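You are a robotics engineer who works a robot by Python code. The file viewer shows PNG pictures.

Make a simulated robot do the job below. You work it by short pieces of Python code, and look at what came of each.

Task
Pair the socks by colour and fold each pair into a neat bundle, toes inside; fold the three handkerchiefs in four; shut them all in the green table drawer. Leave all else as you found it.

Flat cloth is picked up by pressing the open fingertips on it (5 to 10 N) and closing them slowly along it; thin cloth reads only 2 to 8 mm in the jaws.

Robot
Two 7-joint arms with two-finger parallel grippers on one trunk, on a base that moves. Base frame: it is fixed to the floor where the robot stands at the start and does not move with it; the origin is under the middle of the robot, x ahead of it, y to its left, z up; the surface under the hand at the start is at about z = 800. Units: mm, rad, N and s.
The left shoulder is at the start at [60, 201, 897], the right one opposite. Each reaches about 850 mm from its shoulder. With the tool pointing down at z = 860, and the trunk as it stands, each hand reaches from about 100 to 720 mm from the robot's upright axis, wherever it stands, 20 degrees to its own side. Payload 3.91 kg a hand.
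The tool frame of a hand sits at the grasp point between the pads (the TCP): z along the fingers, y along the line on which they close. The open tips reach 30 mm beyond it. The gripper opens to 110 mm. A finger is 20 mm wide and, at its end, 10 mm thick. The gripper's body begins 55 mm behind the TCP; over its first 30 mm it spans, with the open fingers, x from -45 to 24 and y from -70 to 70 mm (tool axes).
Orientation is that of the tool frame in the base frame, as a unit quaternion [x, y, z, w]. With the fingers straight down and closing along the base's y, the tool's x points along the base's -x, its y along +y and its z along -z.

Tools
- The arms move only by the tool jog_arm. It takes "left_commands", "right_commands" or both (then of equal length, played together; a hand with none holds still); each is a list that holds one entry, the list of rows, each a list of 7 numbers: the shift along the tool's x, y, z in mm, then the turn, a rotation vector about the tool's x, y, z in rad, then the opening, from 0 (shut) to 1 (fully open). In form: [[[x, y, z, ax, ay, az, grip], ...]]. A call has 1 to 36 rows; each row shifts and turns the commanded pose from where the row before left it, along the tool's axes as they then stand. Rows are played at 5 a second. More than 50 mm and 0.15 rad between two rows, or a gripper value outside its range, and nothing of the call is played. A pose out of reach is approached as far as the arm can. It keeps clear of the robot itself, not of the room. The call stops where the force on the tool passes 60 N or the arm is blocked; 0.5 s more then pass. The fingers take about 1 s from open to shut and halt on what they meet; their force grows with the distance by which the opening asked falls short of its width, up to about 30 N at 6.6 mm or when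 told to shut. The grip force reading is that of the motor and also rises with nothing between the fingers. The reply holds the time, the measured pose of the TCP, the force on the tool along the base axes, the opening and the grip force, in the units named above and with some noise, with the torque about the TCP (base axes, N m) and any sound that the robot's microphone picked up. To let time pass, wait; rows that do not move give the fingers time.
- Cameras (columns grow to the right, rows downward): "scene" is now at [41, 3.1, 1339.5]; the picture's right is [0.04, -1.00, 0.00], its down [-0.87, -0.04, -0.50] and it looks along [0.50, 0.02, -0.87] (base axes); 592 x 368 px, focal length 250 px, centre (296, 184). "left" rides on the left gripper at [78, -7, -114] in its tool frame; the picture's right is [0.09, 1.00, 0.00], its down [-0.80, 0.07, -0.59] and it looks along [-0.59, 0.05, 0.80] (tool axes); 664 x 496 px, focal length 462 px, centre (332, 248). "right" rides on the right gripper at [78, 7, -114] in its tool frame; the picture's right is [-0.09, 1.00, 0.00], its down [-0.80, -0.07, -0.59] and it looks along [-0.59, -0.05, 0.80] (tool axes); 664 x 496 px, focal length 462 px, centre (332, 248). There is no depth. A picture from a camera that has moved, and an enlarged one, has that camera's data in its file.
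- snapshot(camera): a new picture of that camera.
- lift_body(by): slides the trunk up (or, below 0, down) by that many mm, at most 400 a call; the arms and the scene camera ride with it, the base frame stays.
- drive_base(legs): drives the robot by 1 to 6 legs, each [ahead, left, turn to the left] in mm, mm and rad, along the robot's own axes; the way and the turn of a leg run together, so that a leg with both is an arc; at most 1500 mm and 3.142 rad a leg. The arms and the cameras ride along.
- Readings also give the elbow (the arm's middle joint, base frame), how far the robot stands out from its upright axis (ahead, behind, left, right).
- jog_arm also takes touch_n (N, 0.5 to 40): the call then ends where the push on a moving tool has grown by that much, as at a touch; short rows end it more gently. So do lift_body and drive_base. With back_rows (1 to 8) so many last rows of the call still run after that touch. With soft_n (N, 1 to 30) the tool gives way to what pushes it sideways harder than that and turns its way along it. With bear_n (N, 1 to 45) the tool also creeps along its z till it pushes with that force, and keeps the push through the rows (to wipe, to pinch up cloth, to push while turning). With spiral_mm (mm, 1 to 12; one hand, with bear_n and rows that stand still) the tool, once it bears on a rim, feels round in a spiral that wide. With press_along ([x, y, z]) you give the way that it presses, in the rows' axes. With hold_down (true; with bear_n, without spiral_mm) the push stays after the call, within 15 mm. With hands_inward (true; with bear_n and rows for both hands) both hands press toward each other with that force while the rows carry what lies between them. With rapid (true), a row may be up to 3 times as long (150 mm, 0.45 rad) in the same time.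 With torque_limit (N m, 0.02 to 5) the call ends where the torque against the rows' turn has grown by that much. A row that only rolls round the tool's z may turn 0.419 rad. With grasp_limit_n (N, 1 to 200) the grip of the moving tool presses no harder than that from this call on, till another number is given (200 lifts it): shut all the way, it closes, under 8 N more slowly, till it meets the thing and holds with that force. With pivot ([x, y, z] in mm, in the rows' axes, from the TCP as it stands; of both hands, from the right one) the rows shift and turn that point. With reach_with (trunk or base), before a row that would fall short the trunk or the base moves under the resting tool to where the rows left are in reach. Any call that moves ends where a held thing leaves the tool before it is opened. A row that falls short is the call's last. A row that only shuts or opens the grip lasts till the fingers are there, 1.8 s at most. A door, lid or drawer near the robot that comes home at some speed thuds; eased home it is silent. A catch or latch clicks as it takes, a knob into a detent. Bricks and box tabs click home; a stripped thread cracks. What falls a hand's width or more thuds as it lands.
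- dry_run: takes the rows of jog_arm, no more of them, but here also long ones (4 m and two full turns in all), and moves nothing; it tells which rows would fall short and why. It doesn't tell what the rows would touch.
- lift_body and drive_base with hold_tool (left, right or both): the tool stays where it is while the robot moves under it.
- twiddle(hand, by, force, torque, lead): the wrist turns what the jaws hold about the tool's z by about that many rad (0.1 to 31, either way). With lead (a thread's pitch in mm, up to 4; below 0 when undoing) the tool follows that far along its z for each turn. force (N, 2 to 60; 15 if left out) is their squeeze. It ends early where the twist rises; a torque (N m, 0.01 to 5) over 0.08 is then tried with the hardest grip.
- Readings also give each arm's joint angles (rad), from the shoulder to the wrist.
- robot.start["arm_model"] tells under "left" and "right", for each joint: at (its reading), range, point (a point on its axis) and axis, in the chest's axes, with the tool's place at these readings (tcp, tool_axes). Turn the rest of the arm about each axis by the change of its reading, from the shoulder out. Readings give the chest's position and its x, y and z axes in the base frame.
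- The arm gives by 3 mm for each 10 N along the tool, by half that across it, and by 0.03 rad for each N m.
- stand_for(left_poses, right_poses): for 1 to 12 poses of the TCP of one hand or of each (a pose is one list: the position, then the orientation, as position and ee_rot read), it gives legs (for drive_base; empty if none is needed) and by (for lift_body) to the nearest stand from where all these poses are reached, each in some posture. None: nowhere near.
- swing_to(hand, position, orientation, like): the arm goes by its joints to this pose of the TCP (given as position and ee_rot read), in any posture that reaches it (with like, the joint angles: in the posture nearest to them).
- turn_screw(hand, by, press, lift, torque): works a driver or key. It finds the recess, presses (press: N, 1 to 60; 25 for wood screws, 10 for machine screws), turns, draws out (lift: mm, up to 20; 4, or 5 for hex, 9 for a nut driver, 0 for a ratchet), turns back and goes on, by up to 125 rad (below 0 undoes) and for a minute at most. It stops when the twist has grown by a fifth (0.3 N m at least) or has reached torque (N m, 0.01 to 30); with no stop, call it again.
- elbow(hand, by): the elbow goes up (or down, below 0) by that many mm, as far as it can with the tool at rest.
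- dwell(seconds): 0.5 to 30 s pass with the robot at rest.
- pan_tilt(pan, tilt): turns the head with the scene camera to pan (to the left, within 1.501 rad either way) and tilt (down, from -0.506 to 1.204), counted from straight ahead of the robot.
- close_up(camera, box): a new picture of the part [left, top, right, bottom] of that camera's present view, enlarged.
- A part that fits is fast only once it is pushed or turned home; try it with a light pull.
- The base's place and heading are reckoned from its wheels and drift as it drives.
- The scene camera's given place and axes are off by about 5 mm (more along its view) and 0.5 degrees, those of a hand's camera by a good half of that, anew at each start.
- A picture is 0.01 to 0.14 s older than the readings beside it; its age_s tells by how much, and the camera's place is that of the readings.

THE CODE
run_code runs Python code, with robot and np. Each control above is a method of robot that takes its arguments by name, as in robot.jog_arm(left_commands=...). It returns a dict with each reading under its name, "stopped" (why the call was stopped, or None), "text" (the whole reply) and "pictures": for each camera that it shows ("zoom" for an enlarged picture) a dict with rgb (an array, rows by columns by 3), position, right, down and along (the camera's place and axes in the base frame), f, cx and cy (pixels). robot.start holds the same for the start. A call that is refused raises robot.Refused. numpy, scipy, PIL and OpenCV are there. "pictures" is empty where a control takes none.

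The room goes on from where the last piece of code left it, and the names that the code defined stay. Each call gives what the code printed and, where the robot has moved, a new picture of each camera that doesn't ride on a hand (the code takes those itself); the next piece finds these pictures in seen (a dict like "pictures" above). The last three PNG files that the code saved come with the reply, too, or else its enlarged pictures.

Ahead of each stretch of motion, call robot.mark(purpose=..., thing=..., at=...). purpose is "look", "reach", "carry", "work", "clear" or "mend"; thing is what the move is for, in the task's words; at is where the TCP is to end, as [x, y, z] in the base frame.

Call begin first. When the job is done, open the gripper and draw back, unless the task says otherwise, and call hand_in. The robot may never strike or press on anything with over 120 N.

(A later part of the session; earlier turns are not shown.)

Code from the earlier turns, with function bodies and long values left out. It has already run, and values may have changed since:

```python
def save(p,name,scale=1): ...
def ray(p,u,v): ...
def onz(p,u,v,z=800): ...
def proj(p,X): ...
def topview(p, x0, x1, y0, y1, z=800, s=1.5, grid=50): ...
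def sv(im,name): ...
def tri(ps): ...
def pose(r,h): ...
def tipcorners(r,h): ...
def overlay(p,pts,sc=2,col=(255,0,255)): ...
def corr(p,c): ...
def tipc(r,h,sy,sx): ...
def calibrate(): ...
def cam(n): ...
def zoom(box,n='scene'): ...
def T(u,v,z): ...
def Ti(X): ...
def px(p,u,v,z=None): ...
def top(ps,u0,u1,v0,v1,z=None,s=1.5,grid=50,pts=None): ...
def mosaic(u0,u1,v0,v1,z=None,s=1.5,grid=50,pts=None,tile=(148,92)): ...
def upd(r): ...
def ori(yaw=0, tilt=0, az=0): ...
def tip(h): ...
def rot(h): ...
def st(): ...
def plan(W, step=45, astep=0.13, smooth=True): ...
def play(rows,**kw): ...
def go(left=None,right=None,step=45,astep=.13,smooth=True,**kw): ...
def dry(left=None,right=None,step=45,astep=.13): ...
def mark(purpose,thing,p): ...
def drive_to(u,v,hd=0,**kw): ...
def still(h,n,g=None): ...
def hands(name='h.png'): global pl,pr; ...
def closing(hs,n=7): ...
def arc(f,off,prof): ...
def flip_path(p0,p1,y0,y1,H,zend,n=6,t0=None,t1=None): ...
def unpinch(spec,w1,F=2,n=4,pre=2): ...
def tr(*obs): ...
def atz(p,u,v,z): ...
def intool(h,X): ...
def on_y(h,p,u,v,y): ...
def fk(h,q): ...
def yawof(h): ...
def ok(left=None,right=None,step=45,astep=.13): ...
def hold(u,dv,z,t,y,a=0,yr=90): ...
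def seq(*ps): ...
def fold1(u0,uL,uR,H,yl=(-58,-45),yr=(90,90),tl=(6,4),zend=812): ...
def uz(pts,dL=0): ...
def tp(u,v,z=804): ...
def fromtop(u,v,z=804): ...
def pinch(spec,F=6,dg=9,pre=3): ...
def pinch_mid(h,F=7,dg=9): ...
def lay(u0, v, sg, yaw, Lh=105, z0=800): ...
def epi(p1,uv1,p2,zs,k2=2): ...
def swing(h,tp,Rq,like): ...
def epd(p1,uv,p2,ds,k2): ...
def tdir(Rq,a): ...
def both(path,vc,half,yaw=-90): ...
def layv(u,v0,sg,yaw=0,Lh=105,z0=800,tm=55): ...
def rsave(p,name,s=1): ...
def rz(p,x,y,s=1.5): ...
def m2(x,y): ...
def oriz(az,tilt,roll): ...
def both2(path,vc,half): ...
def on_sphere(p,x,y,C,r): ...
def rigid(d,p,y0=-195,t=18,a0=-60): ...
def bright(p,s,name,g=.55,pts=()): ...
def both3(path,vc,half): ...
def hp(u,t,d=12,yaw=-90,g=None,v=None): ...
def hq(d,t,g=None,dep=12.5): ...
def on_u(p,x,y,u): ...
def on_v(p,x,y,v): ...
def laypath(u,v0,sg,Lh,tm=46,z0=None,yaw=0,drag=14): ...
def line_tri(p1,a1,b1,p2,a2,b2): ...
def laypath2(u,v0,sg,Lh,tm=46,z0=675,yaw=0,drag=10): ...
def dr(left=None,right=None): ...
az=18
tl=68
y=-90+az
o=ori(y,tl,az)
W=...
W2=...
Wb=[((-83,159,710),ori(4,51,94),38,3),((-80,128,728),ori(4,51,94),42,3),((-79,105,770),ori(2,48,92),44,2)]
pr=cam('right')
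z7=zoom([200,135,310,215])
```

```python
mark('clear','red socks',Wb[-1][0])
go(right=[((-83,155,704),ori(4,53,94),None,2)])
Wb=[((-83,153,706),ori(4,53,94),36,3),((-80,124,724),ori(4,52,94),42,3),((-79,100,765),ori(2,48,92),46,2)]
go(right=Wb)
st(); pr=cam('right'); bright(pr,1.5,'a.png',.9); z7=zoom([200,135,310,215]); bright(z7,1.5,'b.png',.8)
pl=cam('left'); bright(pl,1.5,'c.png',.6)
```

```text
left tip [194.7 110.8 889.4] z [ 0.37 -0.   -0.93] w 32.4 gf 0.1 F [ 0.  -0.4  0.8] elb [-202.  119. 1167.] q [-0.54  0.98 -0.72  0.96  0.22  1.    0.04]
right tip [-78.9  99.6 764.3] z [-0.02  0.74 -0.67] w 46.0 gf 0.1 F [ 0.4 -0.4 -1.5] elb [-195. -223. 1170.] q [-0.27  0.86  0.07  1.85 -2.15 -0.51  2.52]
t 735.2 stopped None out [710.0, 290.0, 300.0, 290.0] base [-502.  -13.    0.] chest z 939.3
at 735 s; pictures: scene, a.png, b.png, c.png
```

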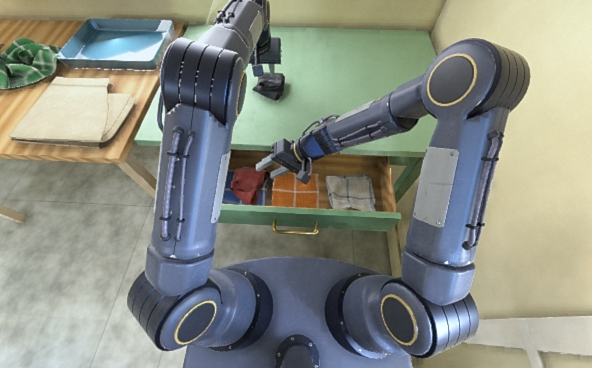

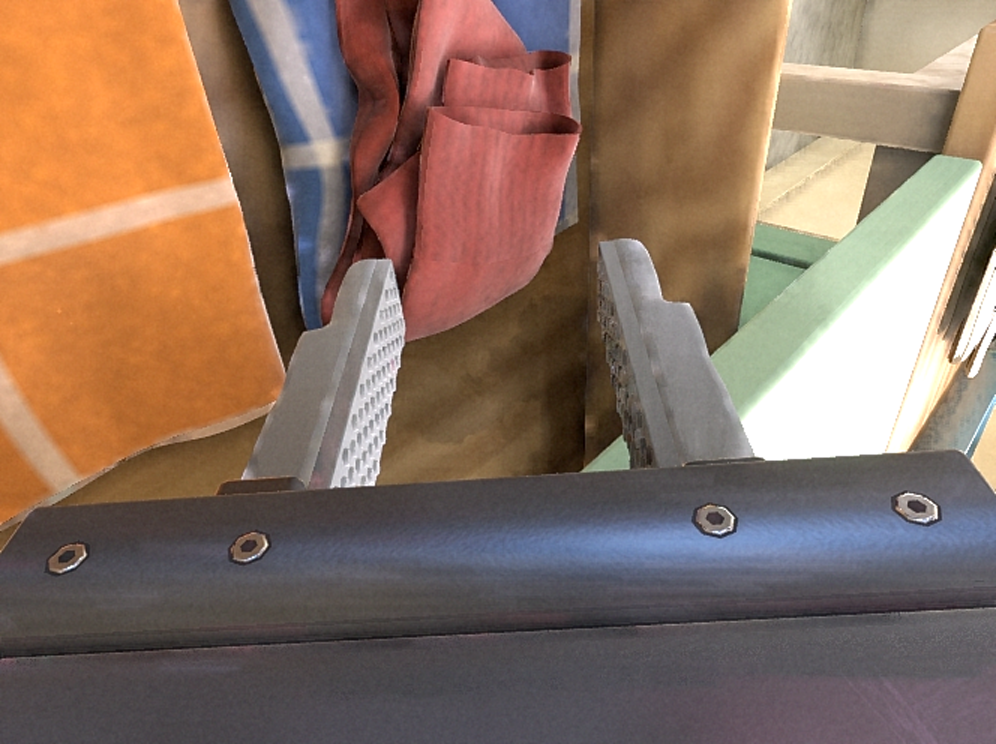

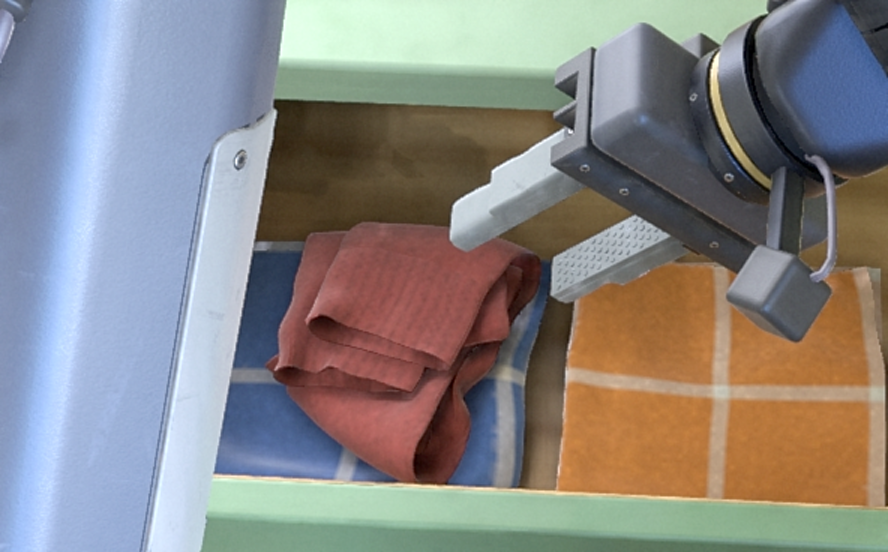

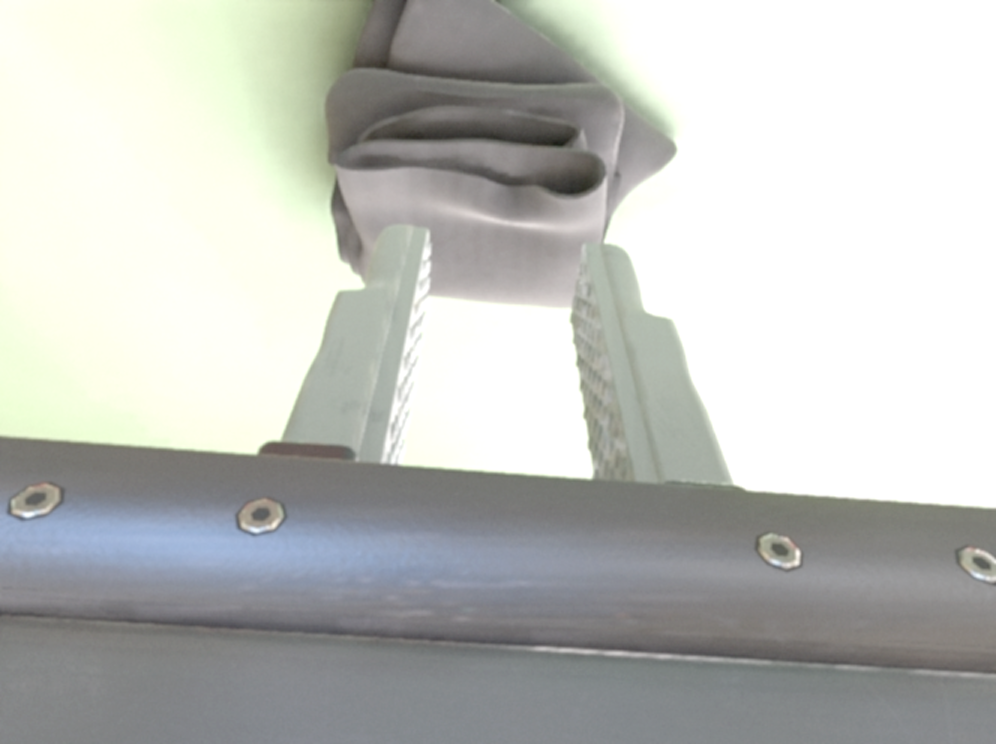

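```python
z6=zoom([190,0,480,215],'left'); bright(z6,1.5,'a.png',.75)
z8=zoom([246,66,294,106]); bright(z8,1.5,'b.png',.55)
```

```text
at 735 s; pictures: a.png, b.png
```

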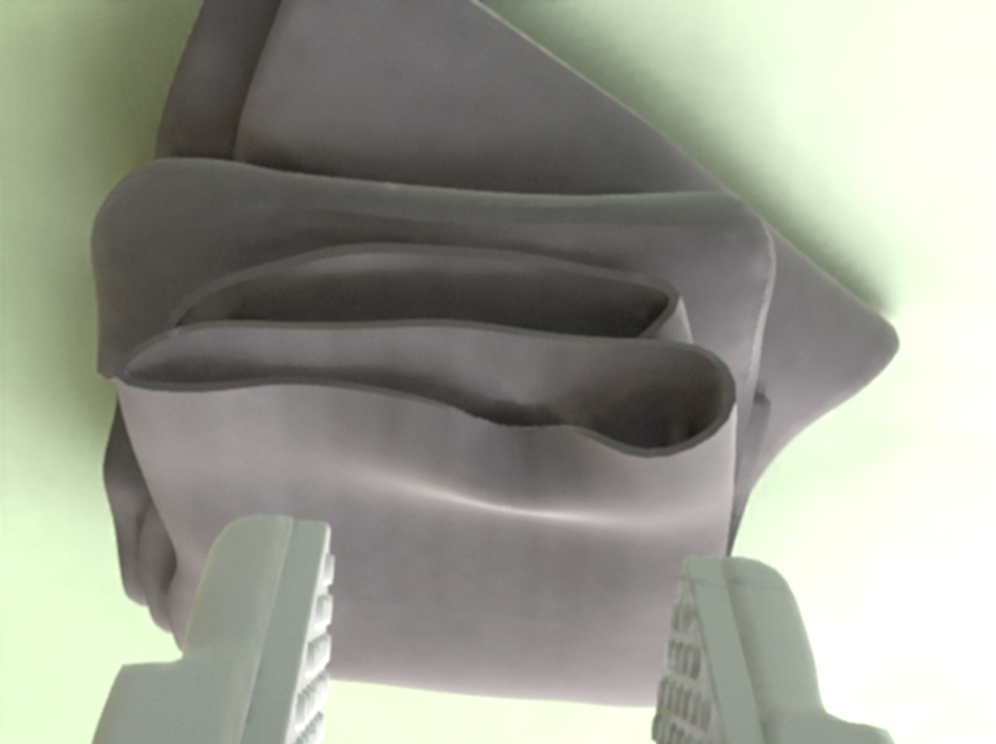

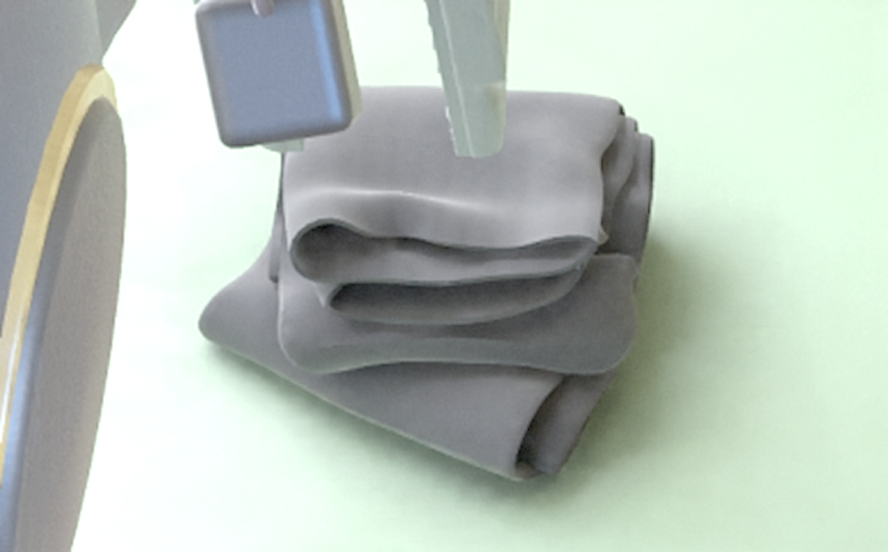

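```python
s=1.5
for n,a,b in [('cuff1 R',(598,238),(117,378)),('cuff1 L',(291,252),(735,398)),('cuff2 L',(330,302),(681,293)),('flap R',(632,255),(100,372)),('flap Rc',(622,366),(115,180)),('flap Lc',(295,364),(757,212)),('heel',(199,325),(898,343)),('flap-foot',(562,376),(236,162)),('crease',(402,192),(520,512))]:
    print(n,tr((z8,a[0]/s,a[1]/s),(z6,b[0]/s,b[1]/s)))
sv(np.hstack([top([z6],150,300,30,190,z,3.5,10) for z in (803,822)]),'a.png')
```

```text
cuff1 R (array([209.6,  65.2, 845.2]), [array([-0. ,  0.1]), array([-0.1,  0.1])])
cuff1 L (array([207.9, 138.3, 841. ]), [array([-2.1, -0.3]), array([-4.1, -0.7])])
cuff2 L (array([199.2, 129.7, 834. ]), [array([-3.7,  0.2]), array([-7.4,  0. ])])
flap R (array([223.9,  58.8, 829. ]), [array([-0.1,  0.2]), array([-0.2,  0.3])])
flap Rc (array([206.9,  60.5, 811.4]), [array([ 1.4, -1.8]), array([ 2.8, -3.2])])
flap Lc (array([201.7, 140.7, 813.8]), [array([-3.2, -0.3]), array([-5.9, -0.8])])
heel (array([229.2, 168.9, 801.9]), [array([-2.6, -1.3]), array([-4.1, -2.3])])
flap-foot (array([204.8,  75.4, 809.3]), [array([ 0.4, -0.4]), array([ 0.8, -0.7])])
crease (array([239.3, 115.5, 833.1]), [array([-1. ,  0.9]), array([-1.9,  1.3])])
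at 735 s; pictures: a.png
```

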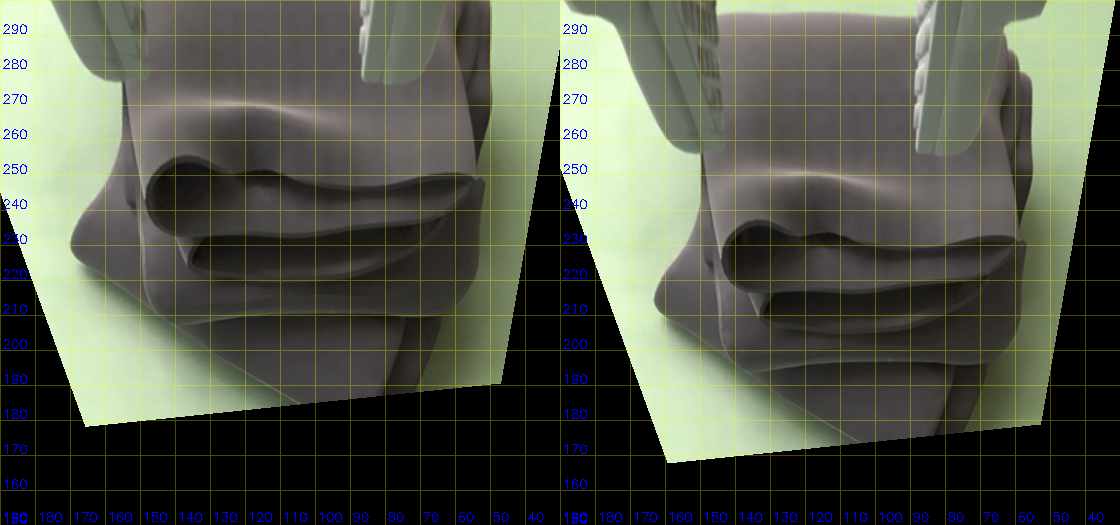

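```python
oL=ori(0,22,0)
WL=[((215,108,882),oL,32),((238,105,868),oL,32),((250,103,848),oL,32)]
WR=[((-78,60,825),ori(-8,48,82),52),((-70,20,865),ori(-42,54,48),62),((-62,-10,872),ori(-70,60,20),70)]
WL2=[((246,103,834),oL,32,2),((243,103,827),oL,32,1)]
z=820
WS=[((195,105,z),ori(-8,22,-8),32,4),((130,108,z),ori(-36,22,-36),32,5),((65,110,z),ori(-72,22,-72),32,6),((22,110,z),ori(-91,22,-91),32,4)]
az=18; tl=68; y=-90+az
if ok(left=WL,right=WR) and ok(left=WL+WL2+WS) and ok(right=WR+[((-62,75,850),ori(y,65,az),72),((-52,97,826),ori(y,tl,az),72),((-8,120,811),ori(y,tl,az),84)]):
    mark('reach','dark socks',(242,103,820))
    go(left=WL,right=WR)
    go(left=WL2)
    go(left=[((241,103,806),oL,32,6)],touch_n=4)
st(); pl=cam('left'); bright(pl,1.5,'a.png',.7); z8=zoom([240,55,300,108]); bright(z8,1.5,'b.png',.6)
```

```text
STOP stopped in row 3 (left hand): the force on the tool changed by as much as was asked; the commanded pose now lies on the row's line, as far along as the tool got
left tip [242.7 102.6 825. ] z [ 0.38  0.   -0.92] w 32.4 gf 0.0 F [1.1 0.2 5.2] elb [-155.  114. 1102.] q [-0.42  1.19 -0.7   0.72  0.28  0.99  0.05]
right tip [-62.1  -9.9 872.2] z [ 0.82  0.3  -0.5 ] w 71.0 gf 0.1 F [ 1.4 -0.6 -1.4] elb [-377. -157. 1267.] q [-1.19  0.55 -0.62  2.41  0.39 -0.59  1.4 ]
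t 740.3 stopped stopped in row 3 (left hand): the force on the tool changed by as much as was asked; the commanded pose now lies on the row's line, as far along as the tool got out [750.0, 290.0, 290.0, 290.0] base [-502.  -13.    0.] chest z 939.9
at 741 s; pictures: scene, a.png, b.png
```

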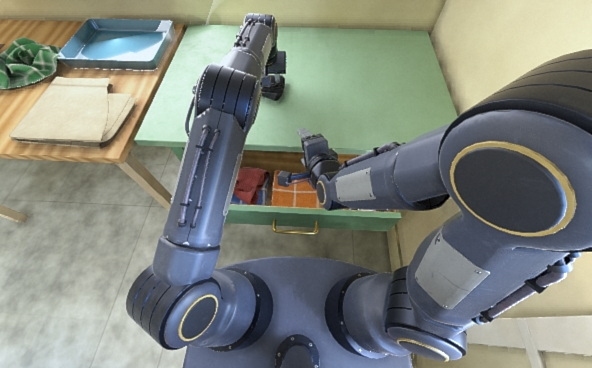

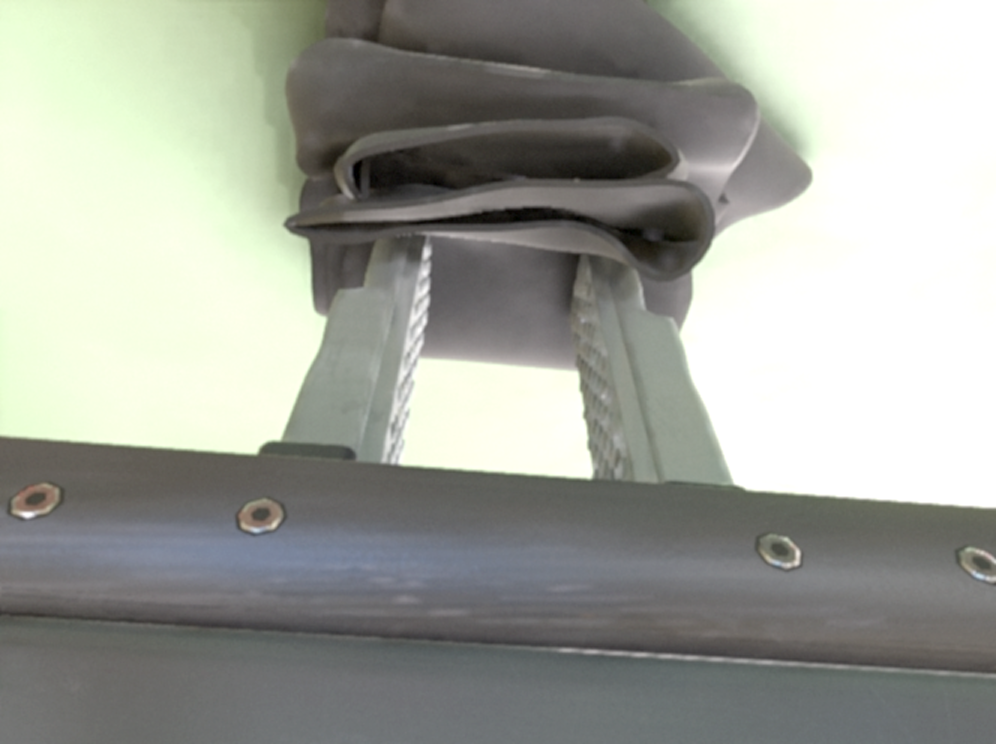

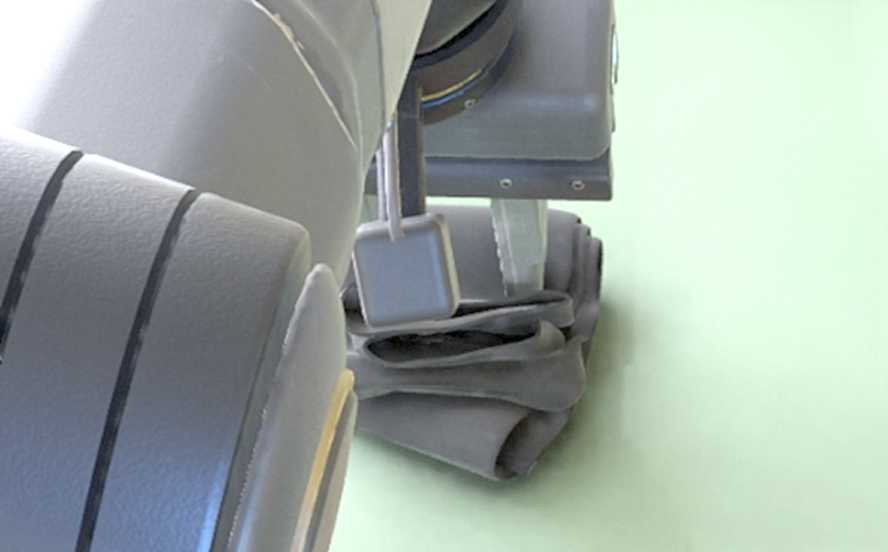

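```python
z=tip('left')[2]
WS=[((195,104,z),ori(-8,22,-8),32,4),((130,107,z),ori(-36,22,-36),32,5),((62,109,z),ori(-72,22,-72),32,6),((9,110,z),ori(-91,22,-91),32,5)]
if ok(left=WS):
    mark('carry','dark socks',(9,110,z))
    go(left=WS,bear_n=4.5)
st(); pl=cam('left'); bright(pl,1.5,'a.png',.7); z7=zoom([220,105,290,165]); bright(z7,1.5,'b.png',.55)
sv(np.hstack([top([z7],-60,100,30,220,z,3,10) for z in (801,)]+[top([pl],-60,100,30,220,z,3,10) for z in (812,)]),'c.png')
```

```text
left tip [ 13.5 112.4 823.1] z [-0.01 -0.38 -0.93] w 32.4 gf 0.1 F [ 2.2 -0.3  7.3] elb [-245.  265. 1204.] q [-0.1   0.63 -0.07  1.54  0.09  0.98 -1.59]
right tip [-62.1  -9.5 872.5] z [ 0.82  0.3  -0.5 ] w 71.0 gf 0.1 F [ 1.3 -0.7 -1.2] elb [-377. -157. 1267.] q [-1.19  0.55 -0.62  2.41  0.39 -0.59  1.4 ]
t 747.7 stopped None out [570.0, 290.0, 340.0, 290.0] base [-502.  -13.    0.] chest z 940.0
at 748 s; pictures: scene, a.png, b.png, c.png
```

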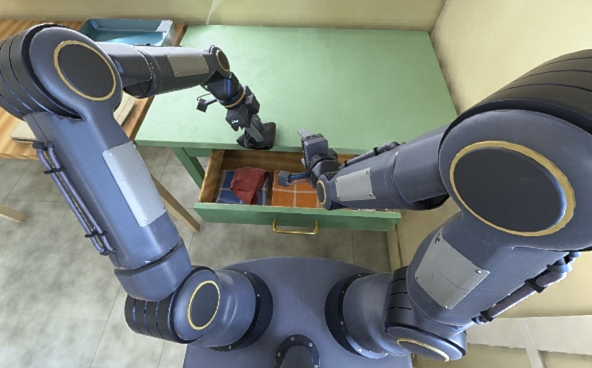

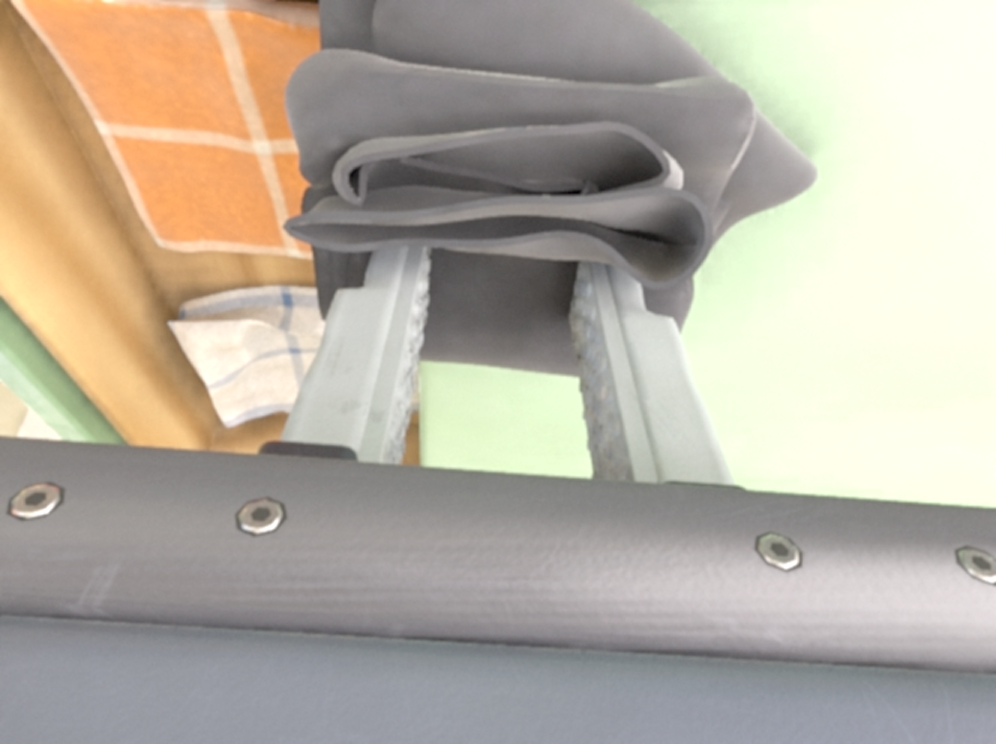

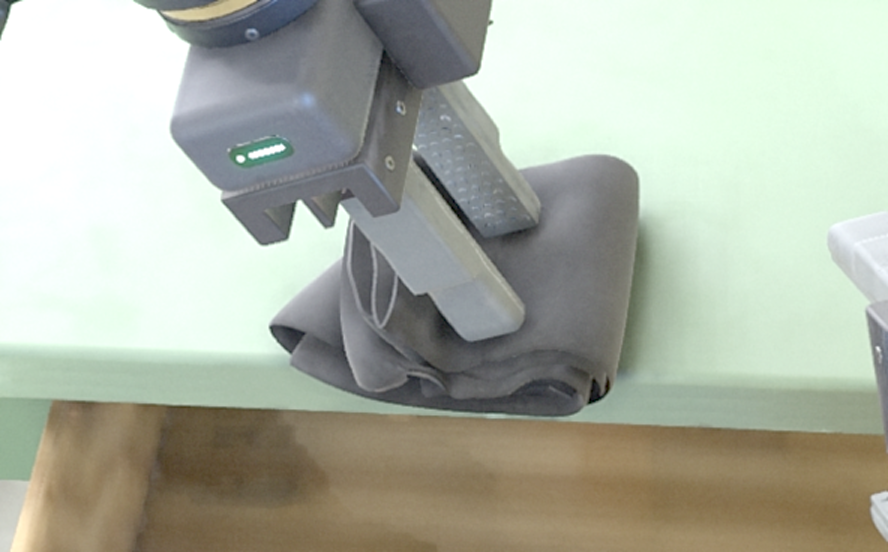

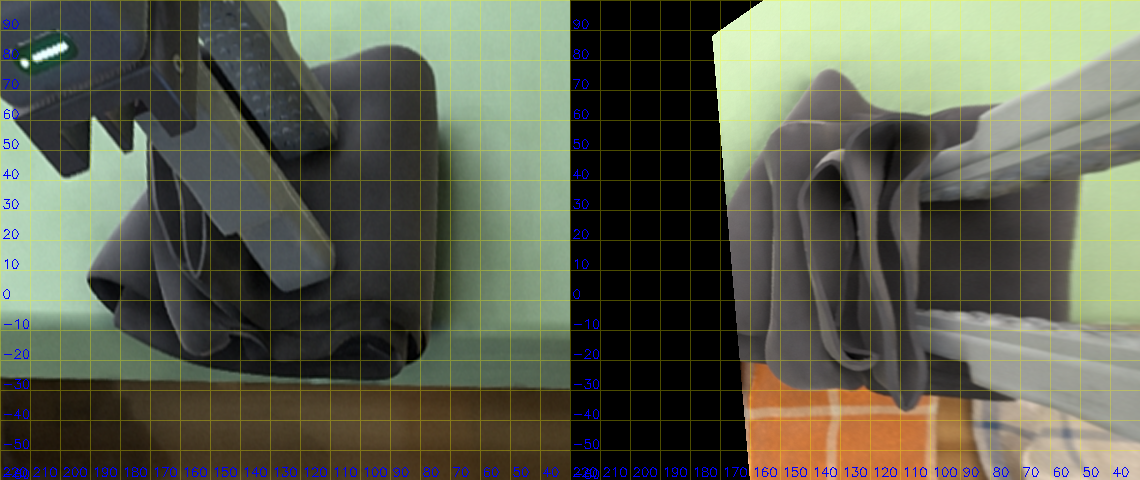

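```python
p=tip('left')
go(left=[(p+[-10,0,0.3],None,None,3)])
print(tip('left'))
WL=[((5,128,868),ori(-89,22,-89),32,3),((5,190,915),ori(-80,16,-80),50),((0,270,935),ori(-65,8,-65),70),((-5,320,935),ori(-55,0,0),85,2)]
WR=[((-62,-5,871),ori(-70,60,20),71),((-62,25,865),ori(-71,62,19),72),((-60,75,848),ori(y,65,az),74),((-50,97,824),ori(y,tl,az),76)]
if ok(left=WL,right=WR):
    mark('reach','dark socks',(-50,97,824))
    go(left=WL,right=WR)
st(); pr=cam('right'); bright(pr,1.5,'a.png',.6); z7=zoom([220,105,310,175]); bright(z7,1.5,'b.png',.55)
```

```text
[  3.31828875 112.67106431 822.8341249 ]
left tip [ -5.7 320.5 933.3] z [-0.01  0.   -1.  ] w 85.0 gf 0.0 F [ 0.3 -0.4  1.1] elb [-309.  279. 1238.] q [-0.13  0.41 -0.33  1.34 -0.22  1.35 -1.09]
right tip [-50.7  97.6 824.1] z [ 0.88  0.28 -0.37] w 75.0 gf 0.0 F [ 1.2 -1.1 -1.3] elb [-366.  -14. 1203.] q [-1.3   1.02 -0.48  2.17  0.68 -0.81  1.54]
t 754.1 stopped None out [560.0, 290.0, 420.0, 290.0] base [-502.  -13.    0.] chest z 940.2
at 754 s; pictures: scene, a.png, b.png
```

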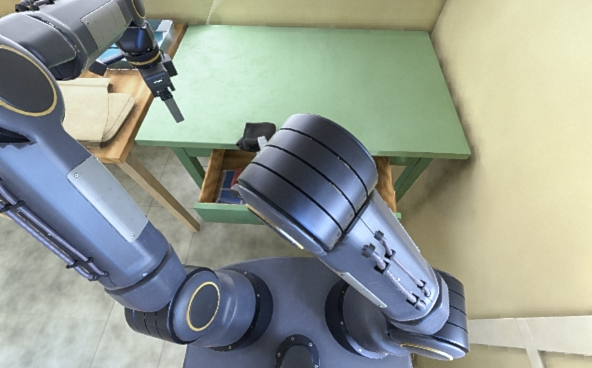

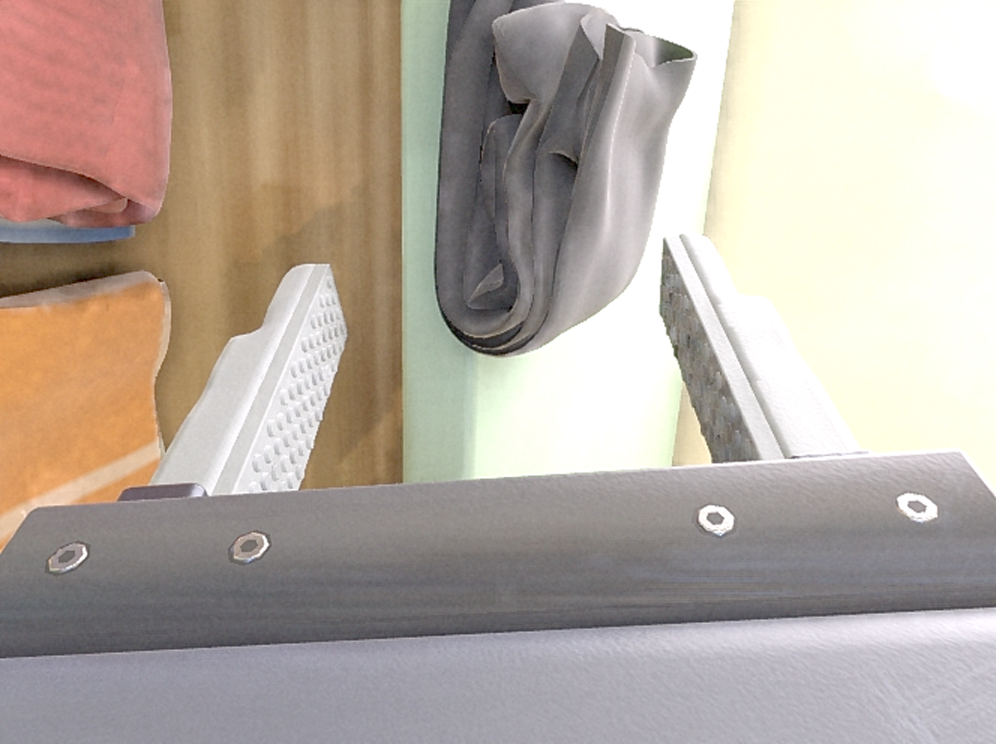

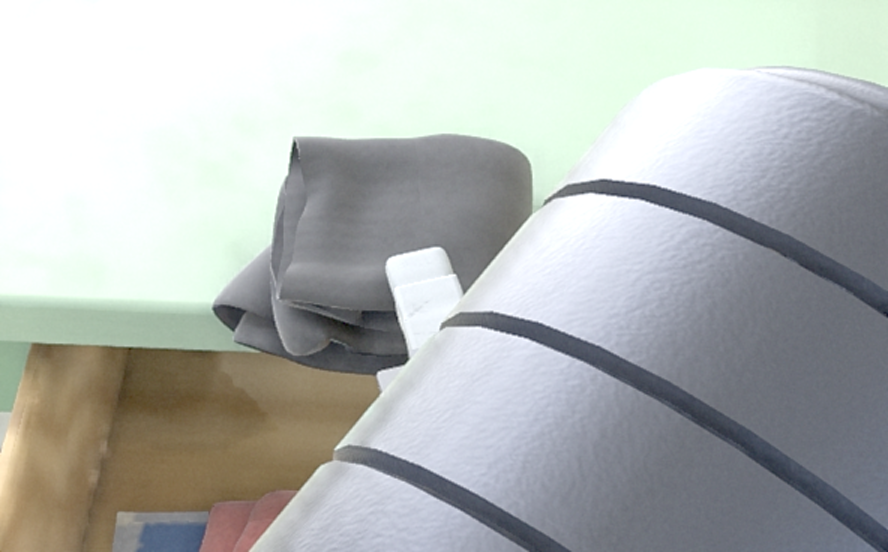

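```python
s=1.5
print(tr((z7,278/s,298/s),(pr,607/s,25/s)))
print('flap',tr((z7,300/s,356/s),(pr,493/s,20/s)))
for q in [(445,50),(437,200),(440,310),(500,357),(585,150),(555,260)]:
    print(q,[np.round(on_u(pr,q[0]/s,q[1]/s,u)) for u in (-38,-30)])
z3=zoom([250,0,500,250],'right'); bright(z3,1.5,'a.png',.6)
```

```text
(array([-33. , 154.9, 841.1]), [array([-0.5, -0.1]), array([-0.2,  0.9])])
flap (array([-38.9, 153.2, 815.9]), [array([-5.1, -0.7]), array([-1.9,  8.8])])
(445, 50) [array([-38., 150., 804.]), array([-30., 151., 800.])]
(437, 200) [array([-38., 116., 802.]), array([-30., 115., 798.])]
(440, 310) [array([-38.,  87., 803.]), array([-30.,  85., 799.])]
(500, 357) [array([-38.,  77., 821.]), array([-30.,  74., 818.])]
(585, 150) [array([-38., 129., 840.]), array([-30., 129., 837.])]
(555, 260) [array([-38., 104., 834.]), array([-30., 102., 832.])]
at 754 s; pictures: a.png
```

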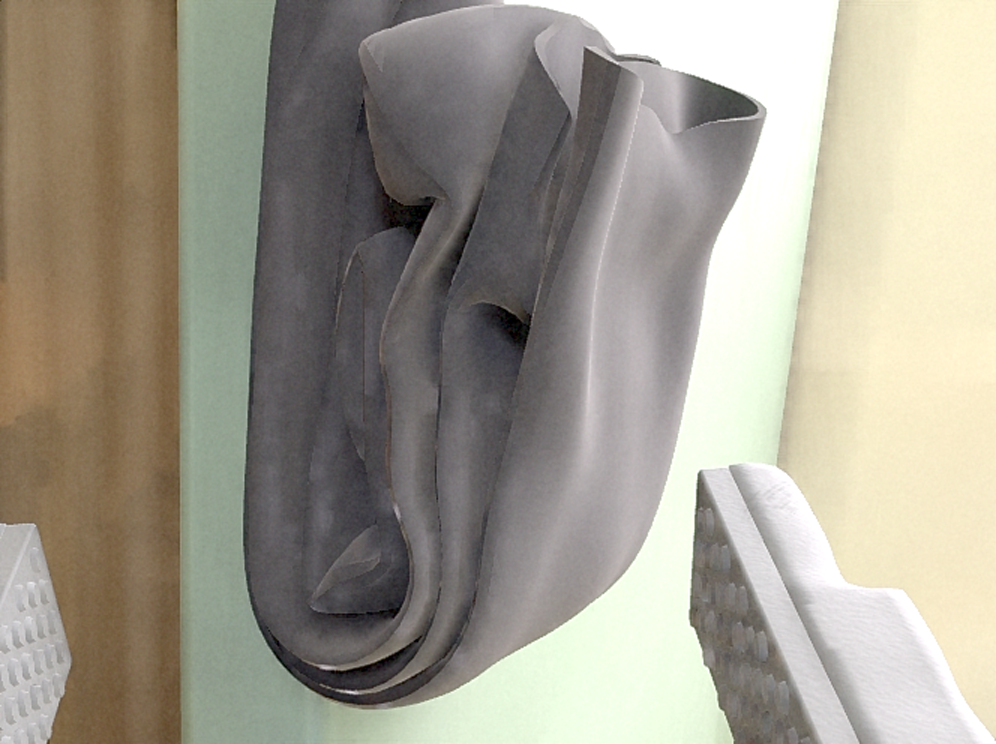

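```python
o=ori(y,tl,az)
W=[((-42,111,818),o,80,2),((-8,125,812),o,80,3)]
if ok(right=W):
    mark('reach','dark socks',(-8,125,812))
    go(right=W); pr0=cam('right'); bright(pr0,1.2,'c.png',.6)
    play({'right':still('right',1,0)},grasp_limit_n=18)
st(); pr=cam('right'); bright(pr,1.5,'a.png',.6)
W=[((-10,125,836),ori(y,67,az),None,2),((-22,122,872),ori(y+6,64,az+6),None,2),((-58,75,880),ori(-35,58,55),None,4),((-86,0,850),ori(8,54,98),None,4)]
W2=[((-88,-2,800),ori(8,54,98),None,2),((-88,0,745),ori(8,53,98),None,2),((-88,-10,720),ori(8,53,98),None,2),((-88,-18,703),ori(8,52,98),None,2)]
print(ok(right=W+W2))
```

```text
left tip [ -5.5 320.3 933.2] z [-0.  0. -1.] w 85.0 gf 0.1 F [ 0.6 -0.3  1. ] elb [-309.  279. 1237.] q [-0.13  0.41 -0.33  1.34 -0.22  1.35 -1.09]
right tip [ -7.3 125.  812.5] z [ 0.88  0.29 -0.38] w 16.1 gf 15.7 F [ 2.1 -0.4  1.1] elb [-342.    2. 1181.] q [-1.23  1.1  -0.49  2.    0.66 -0.74  1.52]
t 758.5 stopped None out [560.0, 290.0, 420.0, 290.0] base [-502.  -13.    0.] chest z 940.0
True
at 759 s; pictures: scene, c.png, a.png
```

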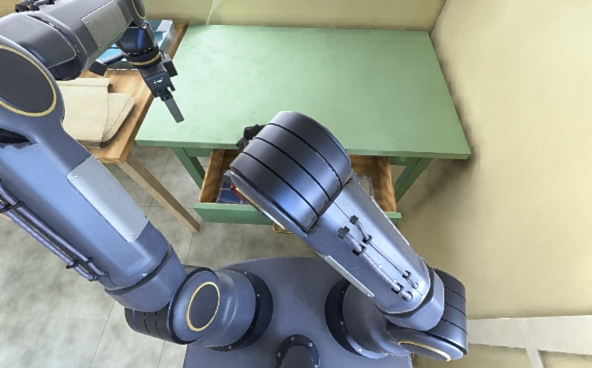

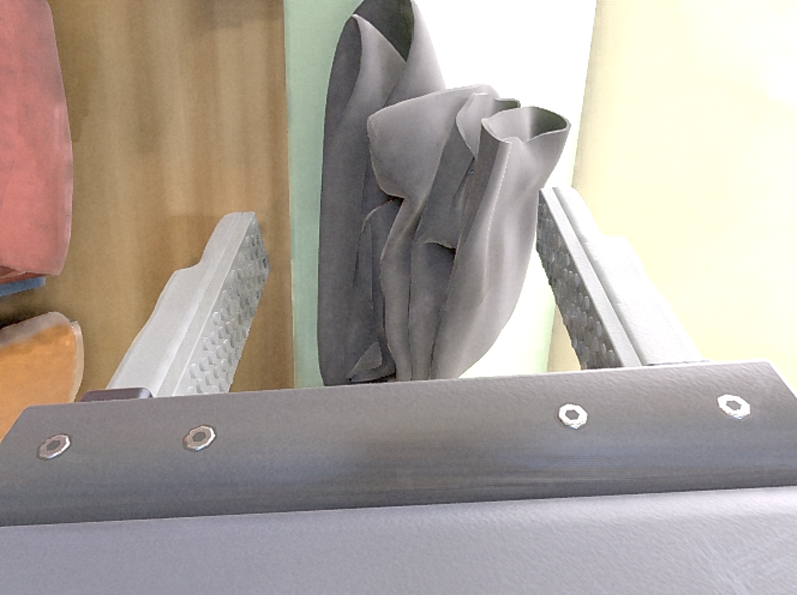

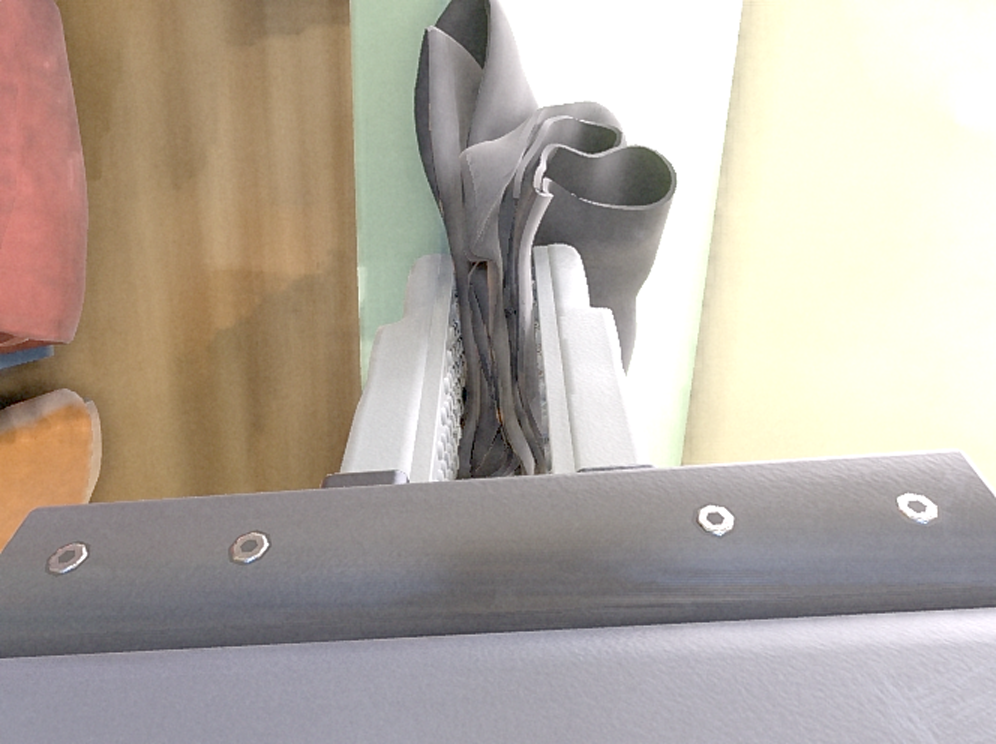

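```python
W=[((-10,125,836),ori(y,67,az),None,2),((-22,122,872),ori(y+6,64,az+6),None,2),((-60,80,878),ori(-35,58,55),None,4),((-90,18,845),ori(4,53,94),None,4),((-91,14,790),ori(4,52,94),None,2),((-91,14,742),ori(4,51,94),None,2),((-91,6,719),ori(4,50,94),None,2),((-91,-2,704),ori(4,49,94),None,2)]
Wb=[((-91,-4,706),ori(4,49,94),36,3),((-89,-30,726),ori(4,48,94),42,3),((-88,-50,768),ori(2,44,92),46,2)]
if ok(right=W+Wb):
    mark('carry','dark socks',W[-1][0])
    go(right=W)
st(); pr=cam('right'); bright(pr,1.5,'a.png',.6); z7=zoom([245,135,355,215]); bright(z7,1.5,'b.png',.6)
```

```text
left tip [ -5.6 319.6 933.4] z [-0.  0. -1.] w 85.0 gf 0.0 F [ 0.5 -0.3  0.9] elb [-310.  279. 1237.] q [-0.13  0.41 -0.33  1.34 -0.22  1.36 -1.09]
right tip [-91.4  -1.9 703.6] z [-0.05  0.75 -0.66] w 15.4 gf 16.9 F [ 0.5 -0.9 -1.5] elb [-177. -314. 1123.] q [ 0.12  0.91  0.16  1.92 -2.33 -0.53  2.31]
t 764.5 stopped None out [560.0, 290.0, 420.0, 370.0] base [-502.  -13.    0.] chest z 939.0
at 765 s; pictures: scene, a.png, b.png
```

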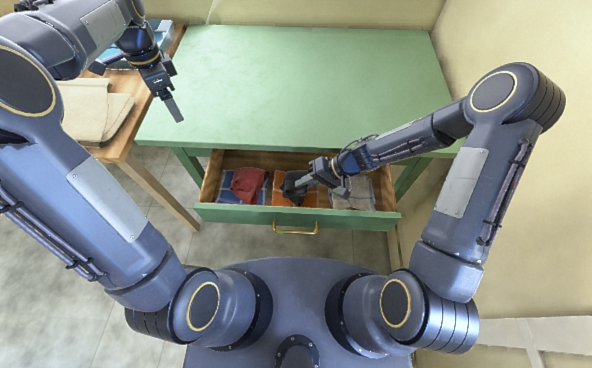

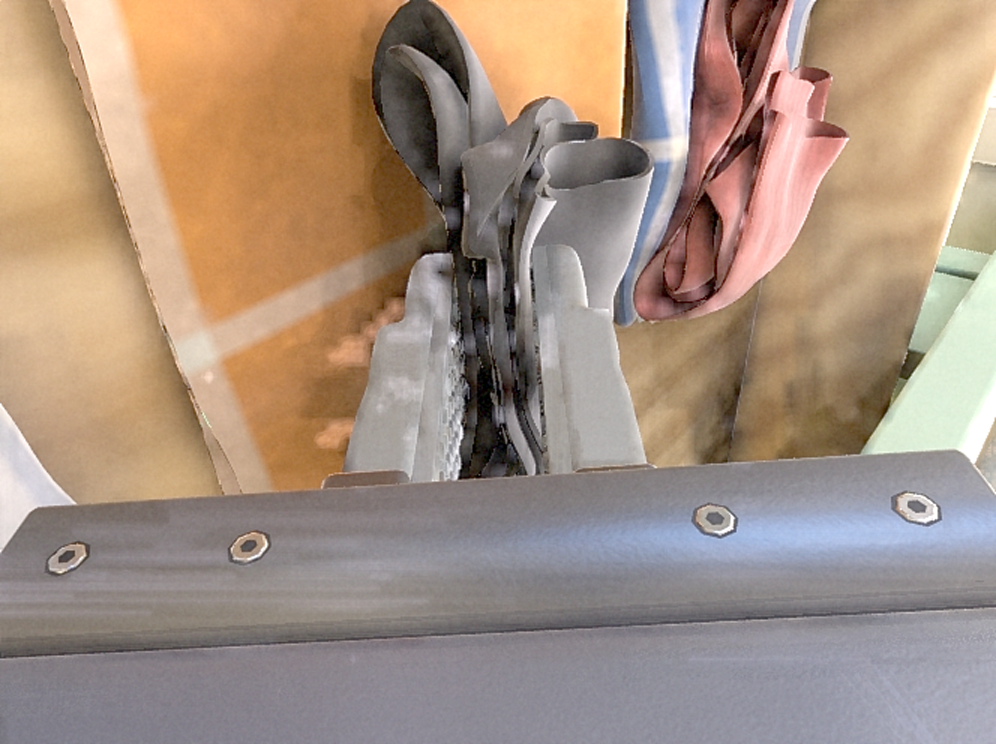

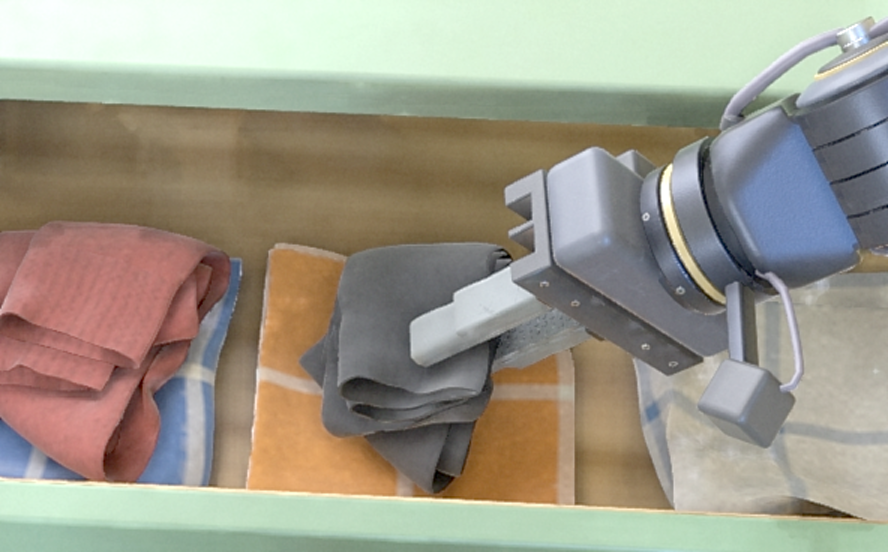

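```python
mark('clear','dark socks',Wb[-1][0])
go(right=Wb)
st(); pr=cam('right'); bright(pr,1.5,'a.png',.6); z7=zoom([205,135,395,225]); bright(z7,1.7,'b.png',.7)
z8=zoom([262,155,332,212]); bright(z8,1.5,'c.png',.5)
```

```text
left tip [ -5.5 319.6 933.2] z [-0.  0. -1.] w 85.0 gf 0.0 F [ 0.6 -0.2  1. ] elb [-309.  279. 1237.] q [-0.13  0.41 -0.33  1.34 -0.22  1.35 -1.09]
right tip [-87.8 -50.7 767.5] z [-0.02  0.69 -0.72] w 46.6 gf 0.1 F [ 0.7 -0.5 -1.4] elb [-238. -307. 1192.] q [ 0.01  0.65  0.01  1.98 -2.44 -0.67  2.51]
t 767.1 stopped None out [560.0, 290.0, 420.0, 360.0] base [-502.  -13.    0.] chest z 939.7
at 768 s; pictures: scene, a.png, b.png, c.png
```

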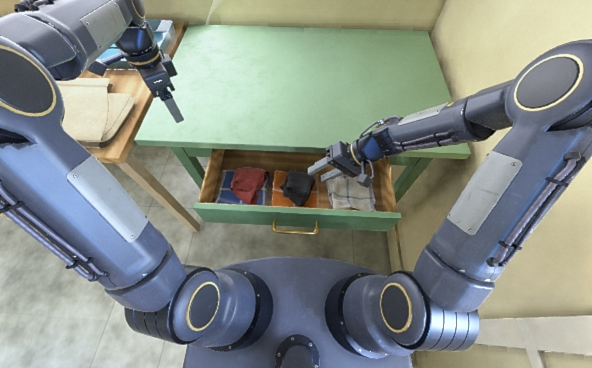

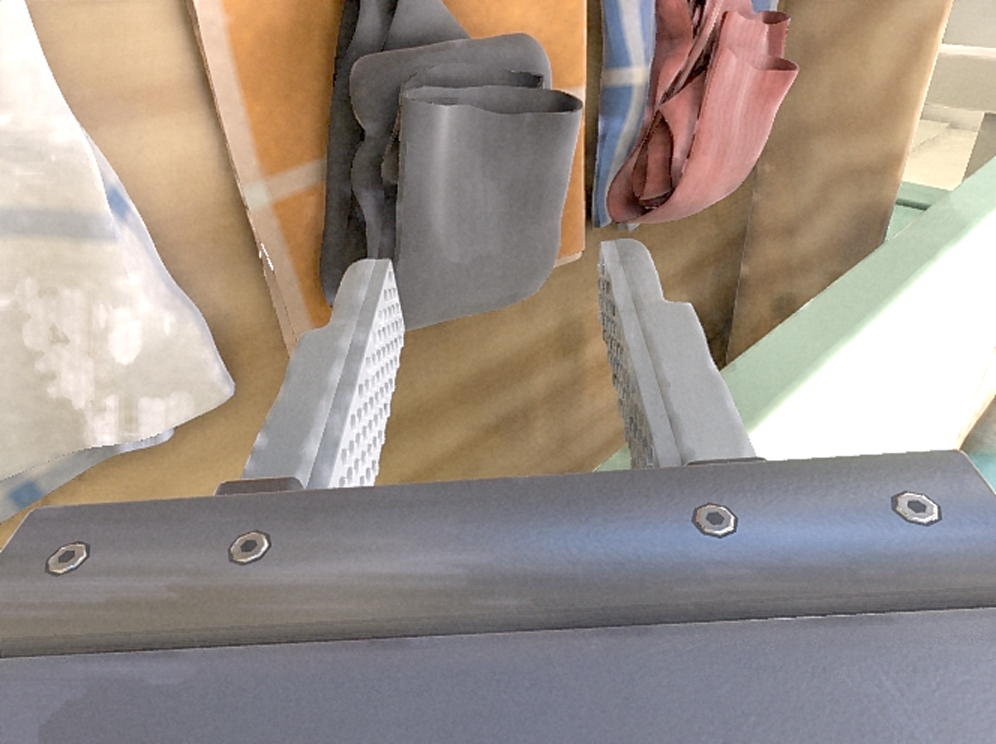

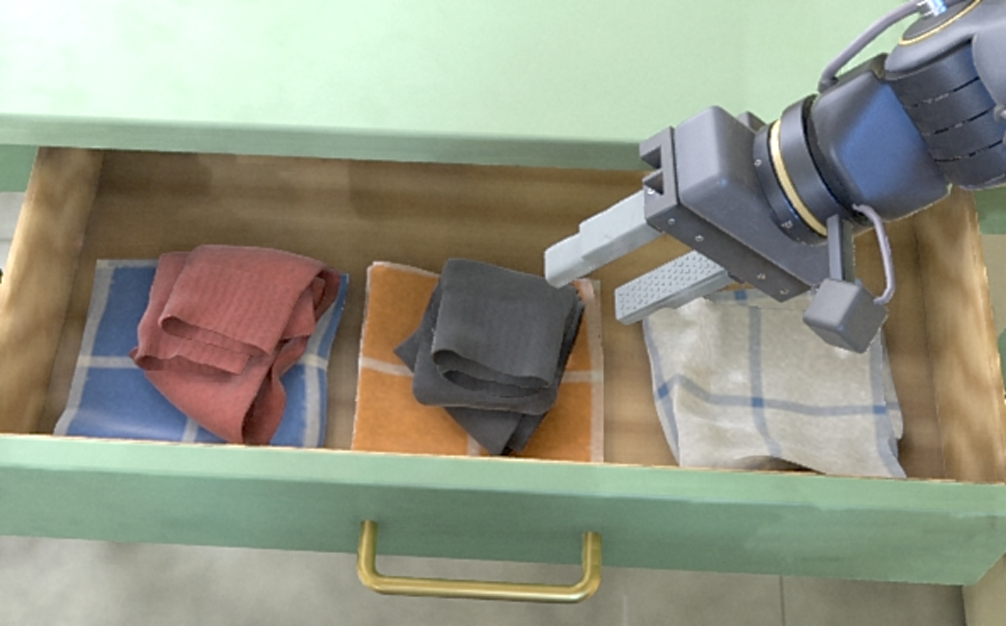

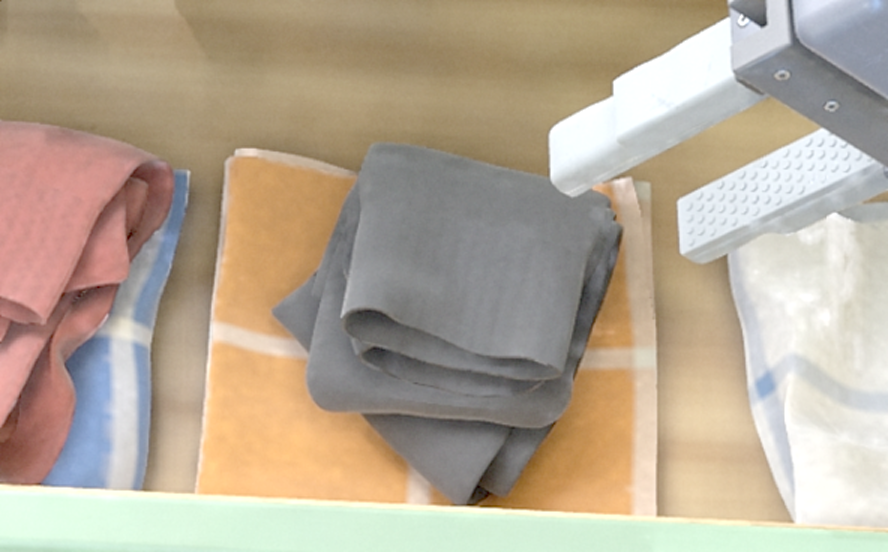

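```python
s=1.5
z3=zoom([200,0,420,200],'right'); bright(z3,1.5,'a.png',.5)
for n,a,b in [('cuff1 L',(342,318),(583,105)),('cuff1 R',(561,374),(402,97)),('cuff2 L',(360,352),(545,78)),('flap Lc',(318,403),(535,37)),('flap Rc',(562,418),(356,62))]:
    print(n,tr((z8,a[0]/s,a[1]/s),(pr,b[0]/s,b[1]/s)))
print('red cuff L',tr((z7,161/1.7,322/1.7),(pr,798/s,66/s)),'red cuff R',tr((z7,272/1.7,352/1.7),(pr,722/s,42/s)))
sv(np.hstack([top([p],-170,0,-70,90,z,3.2,10) for p,z in ((z8,692),(pr,692))]),'b.png')
```

```text
cuff1 L (array([-103.4,   36.3,  718.7]), [array([-0.2, -2.6]), array([-1.1, -2.3])])
cuff1 R (array([-119.7,  -32.9,  714.7]), [array([-0.3, -1.2]), array([-0.9, -1.3])])
cuff2 L (array([-110.8,   30.5,  707.8]), [array([-0. , -0.3]), array([-0.1, -0.3])])
flap Lc (array([-120.1,   44.2,  690.3]), [array([-0.3, -1.3]), array([-0.6, -1.2])])
flap Rc (array([-126.7,  -34.1,  697.3]), [array([-0.2, -0.6]), array([-0.5, -0.7])])
red cuff L (array([-85.3, 196.3, 715.6]), [array([-0. , -1.2]), array([-0.6, -1.6])]) red cuff R (array([-105. ,  128.8,  714.6]), [array([0.1, 0.9]), array([0.6, 1.4])])
at 768 s; pictures: a.png, b.png
```

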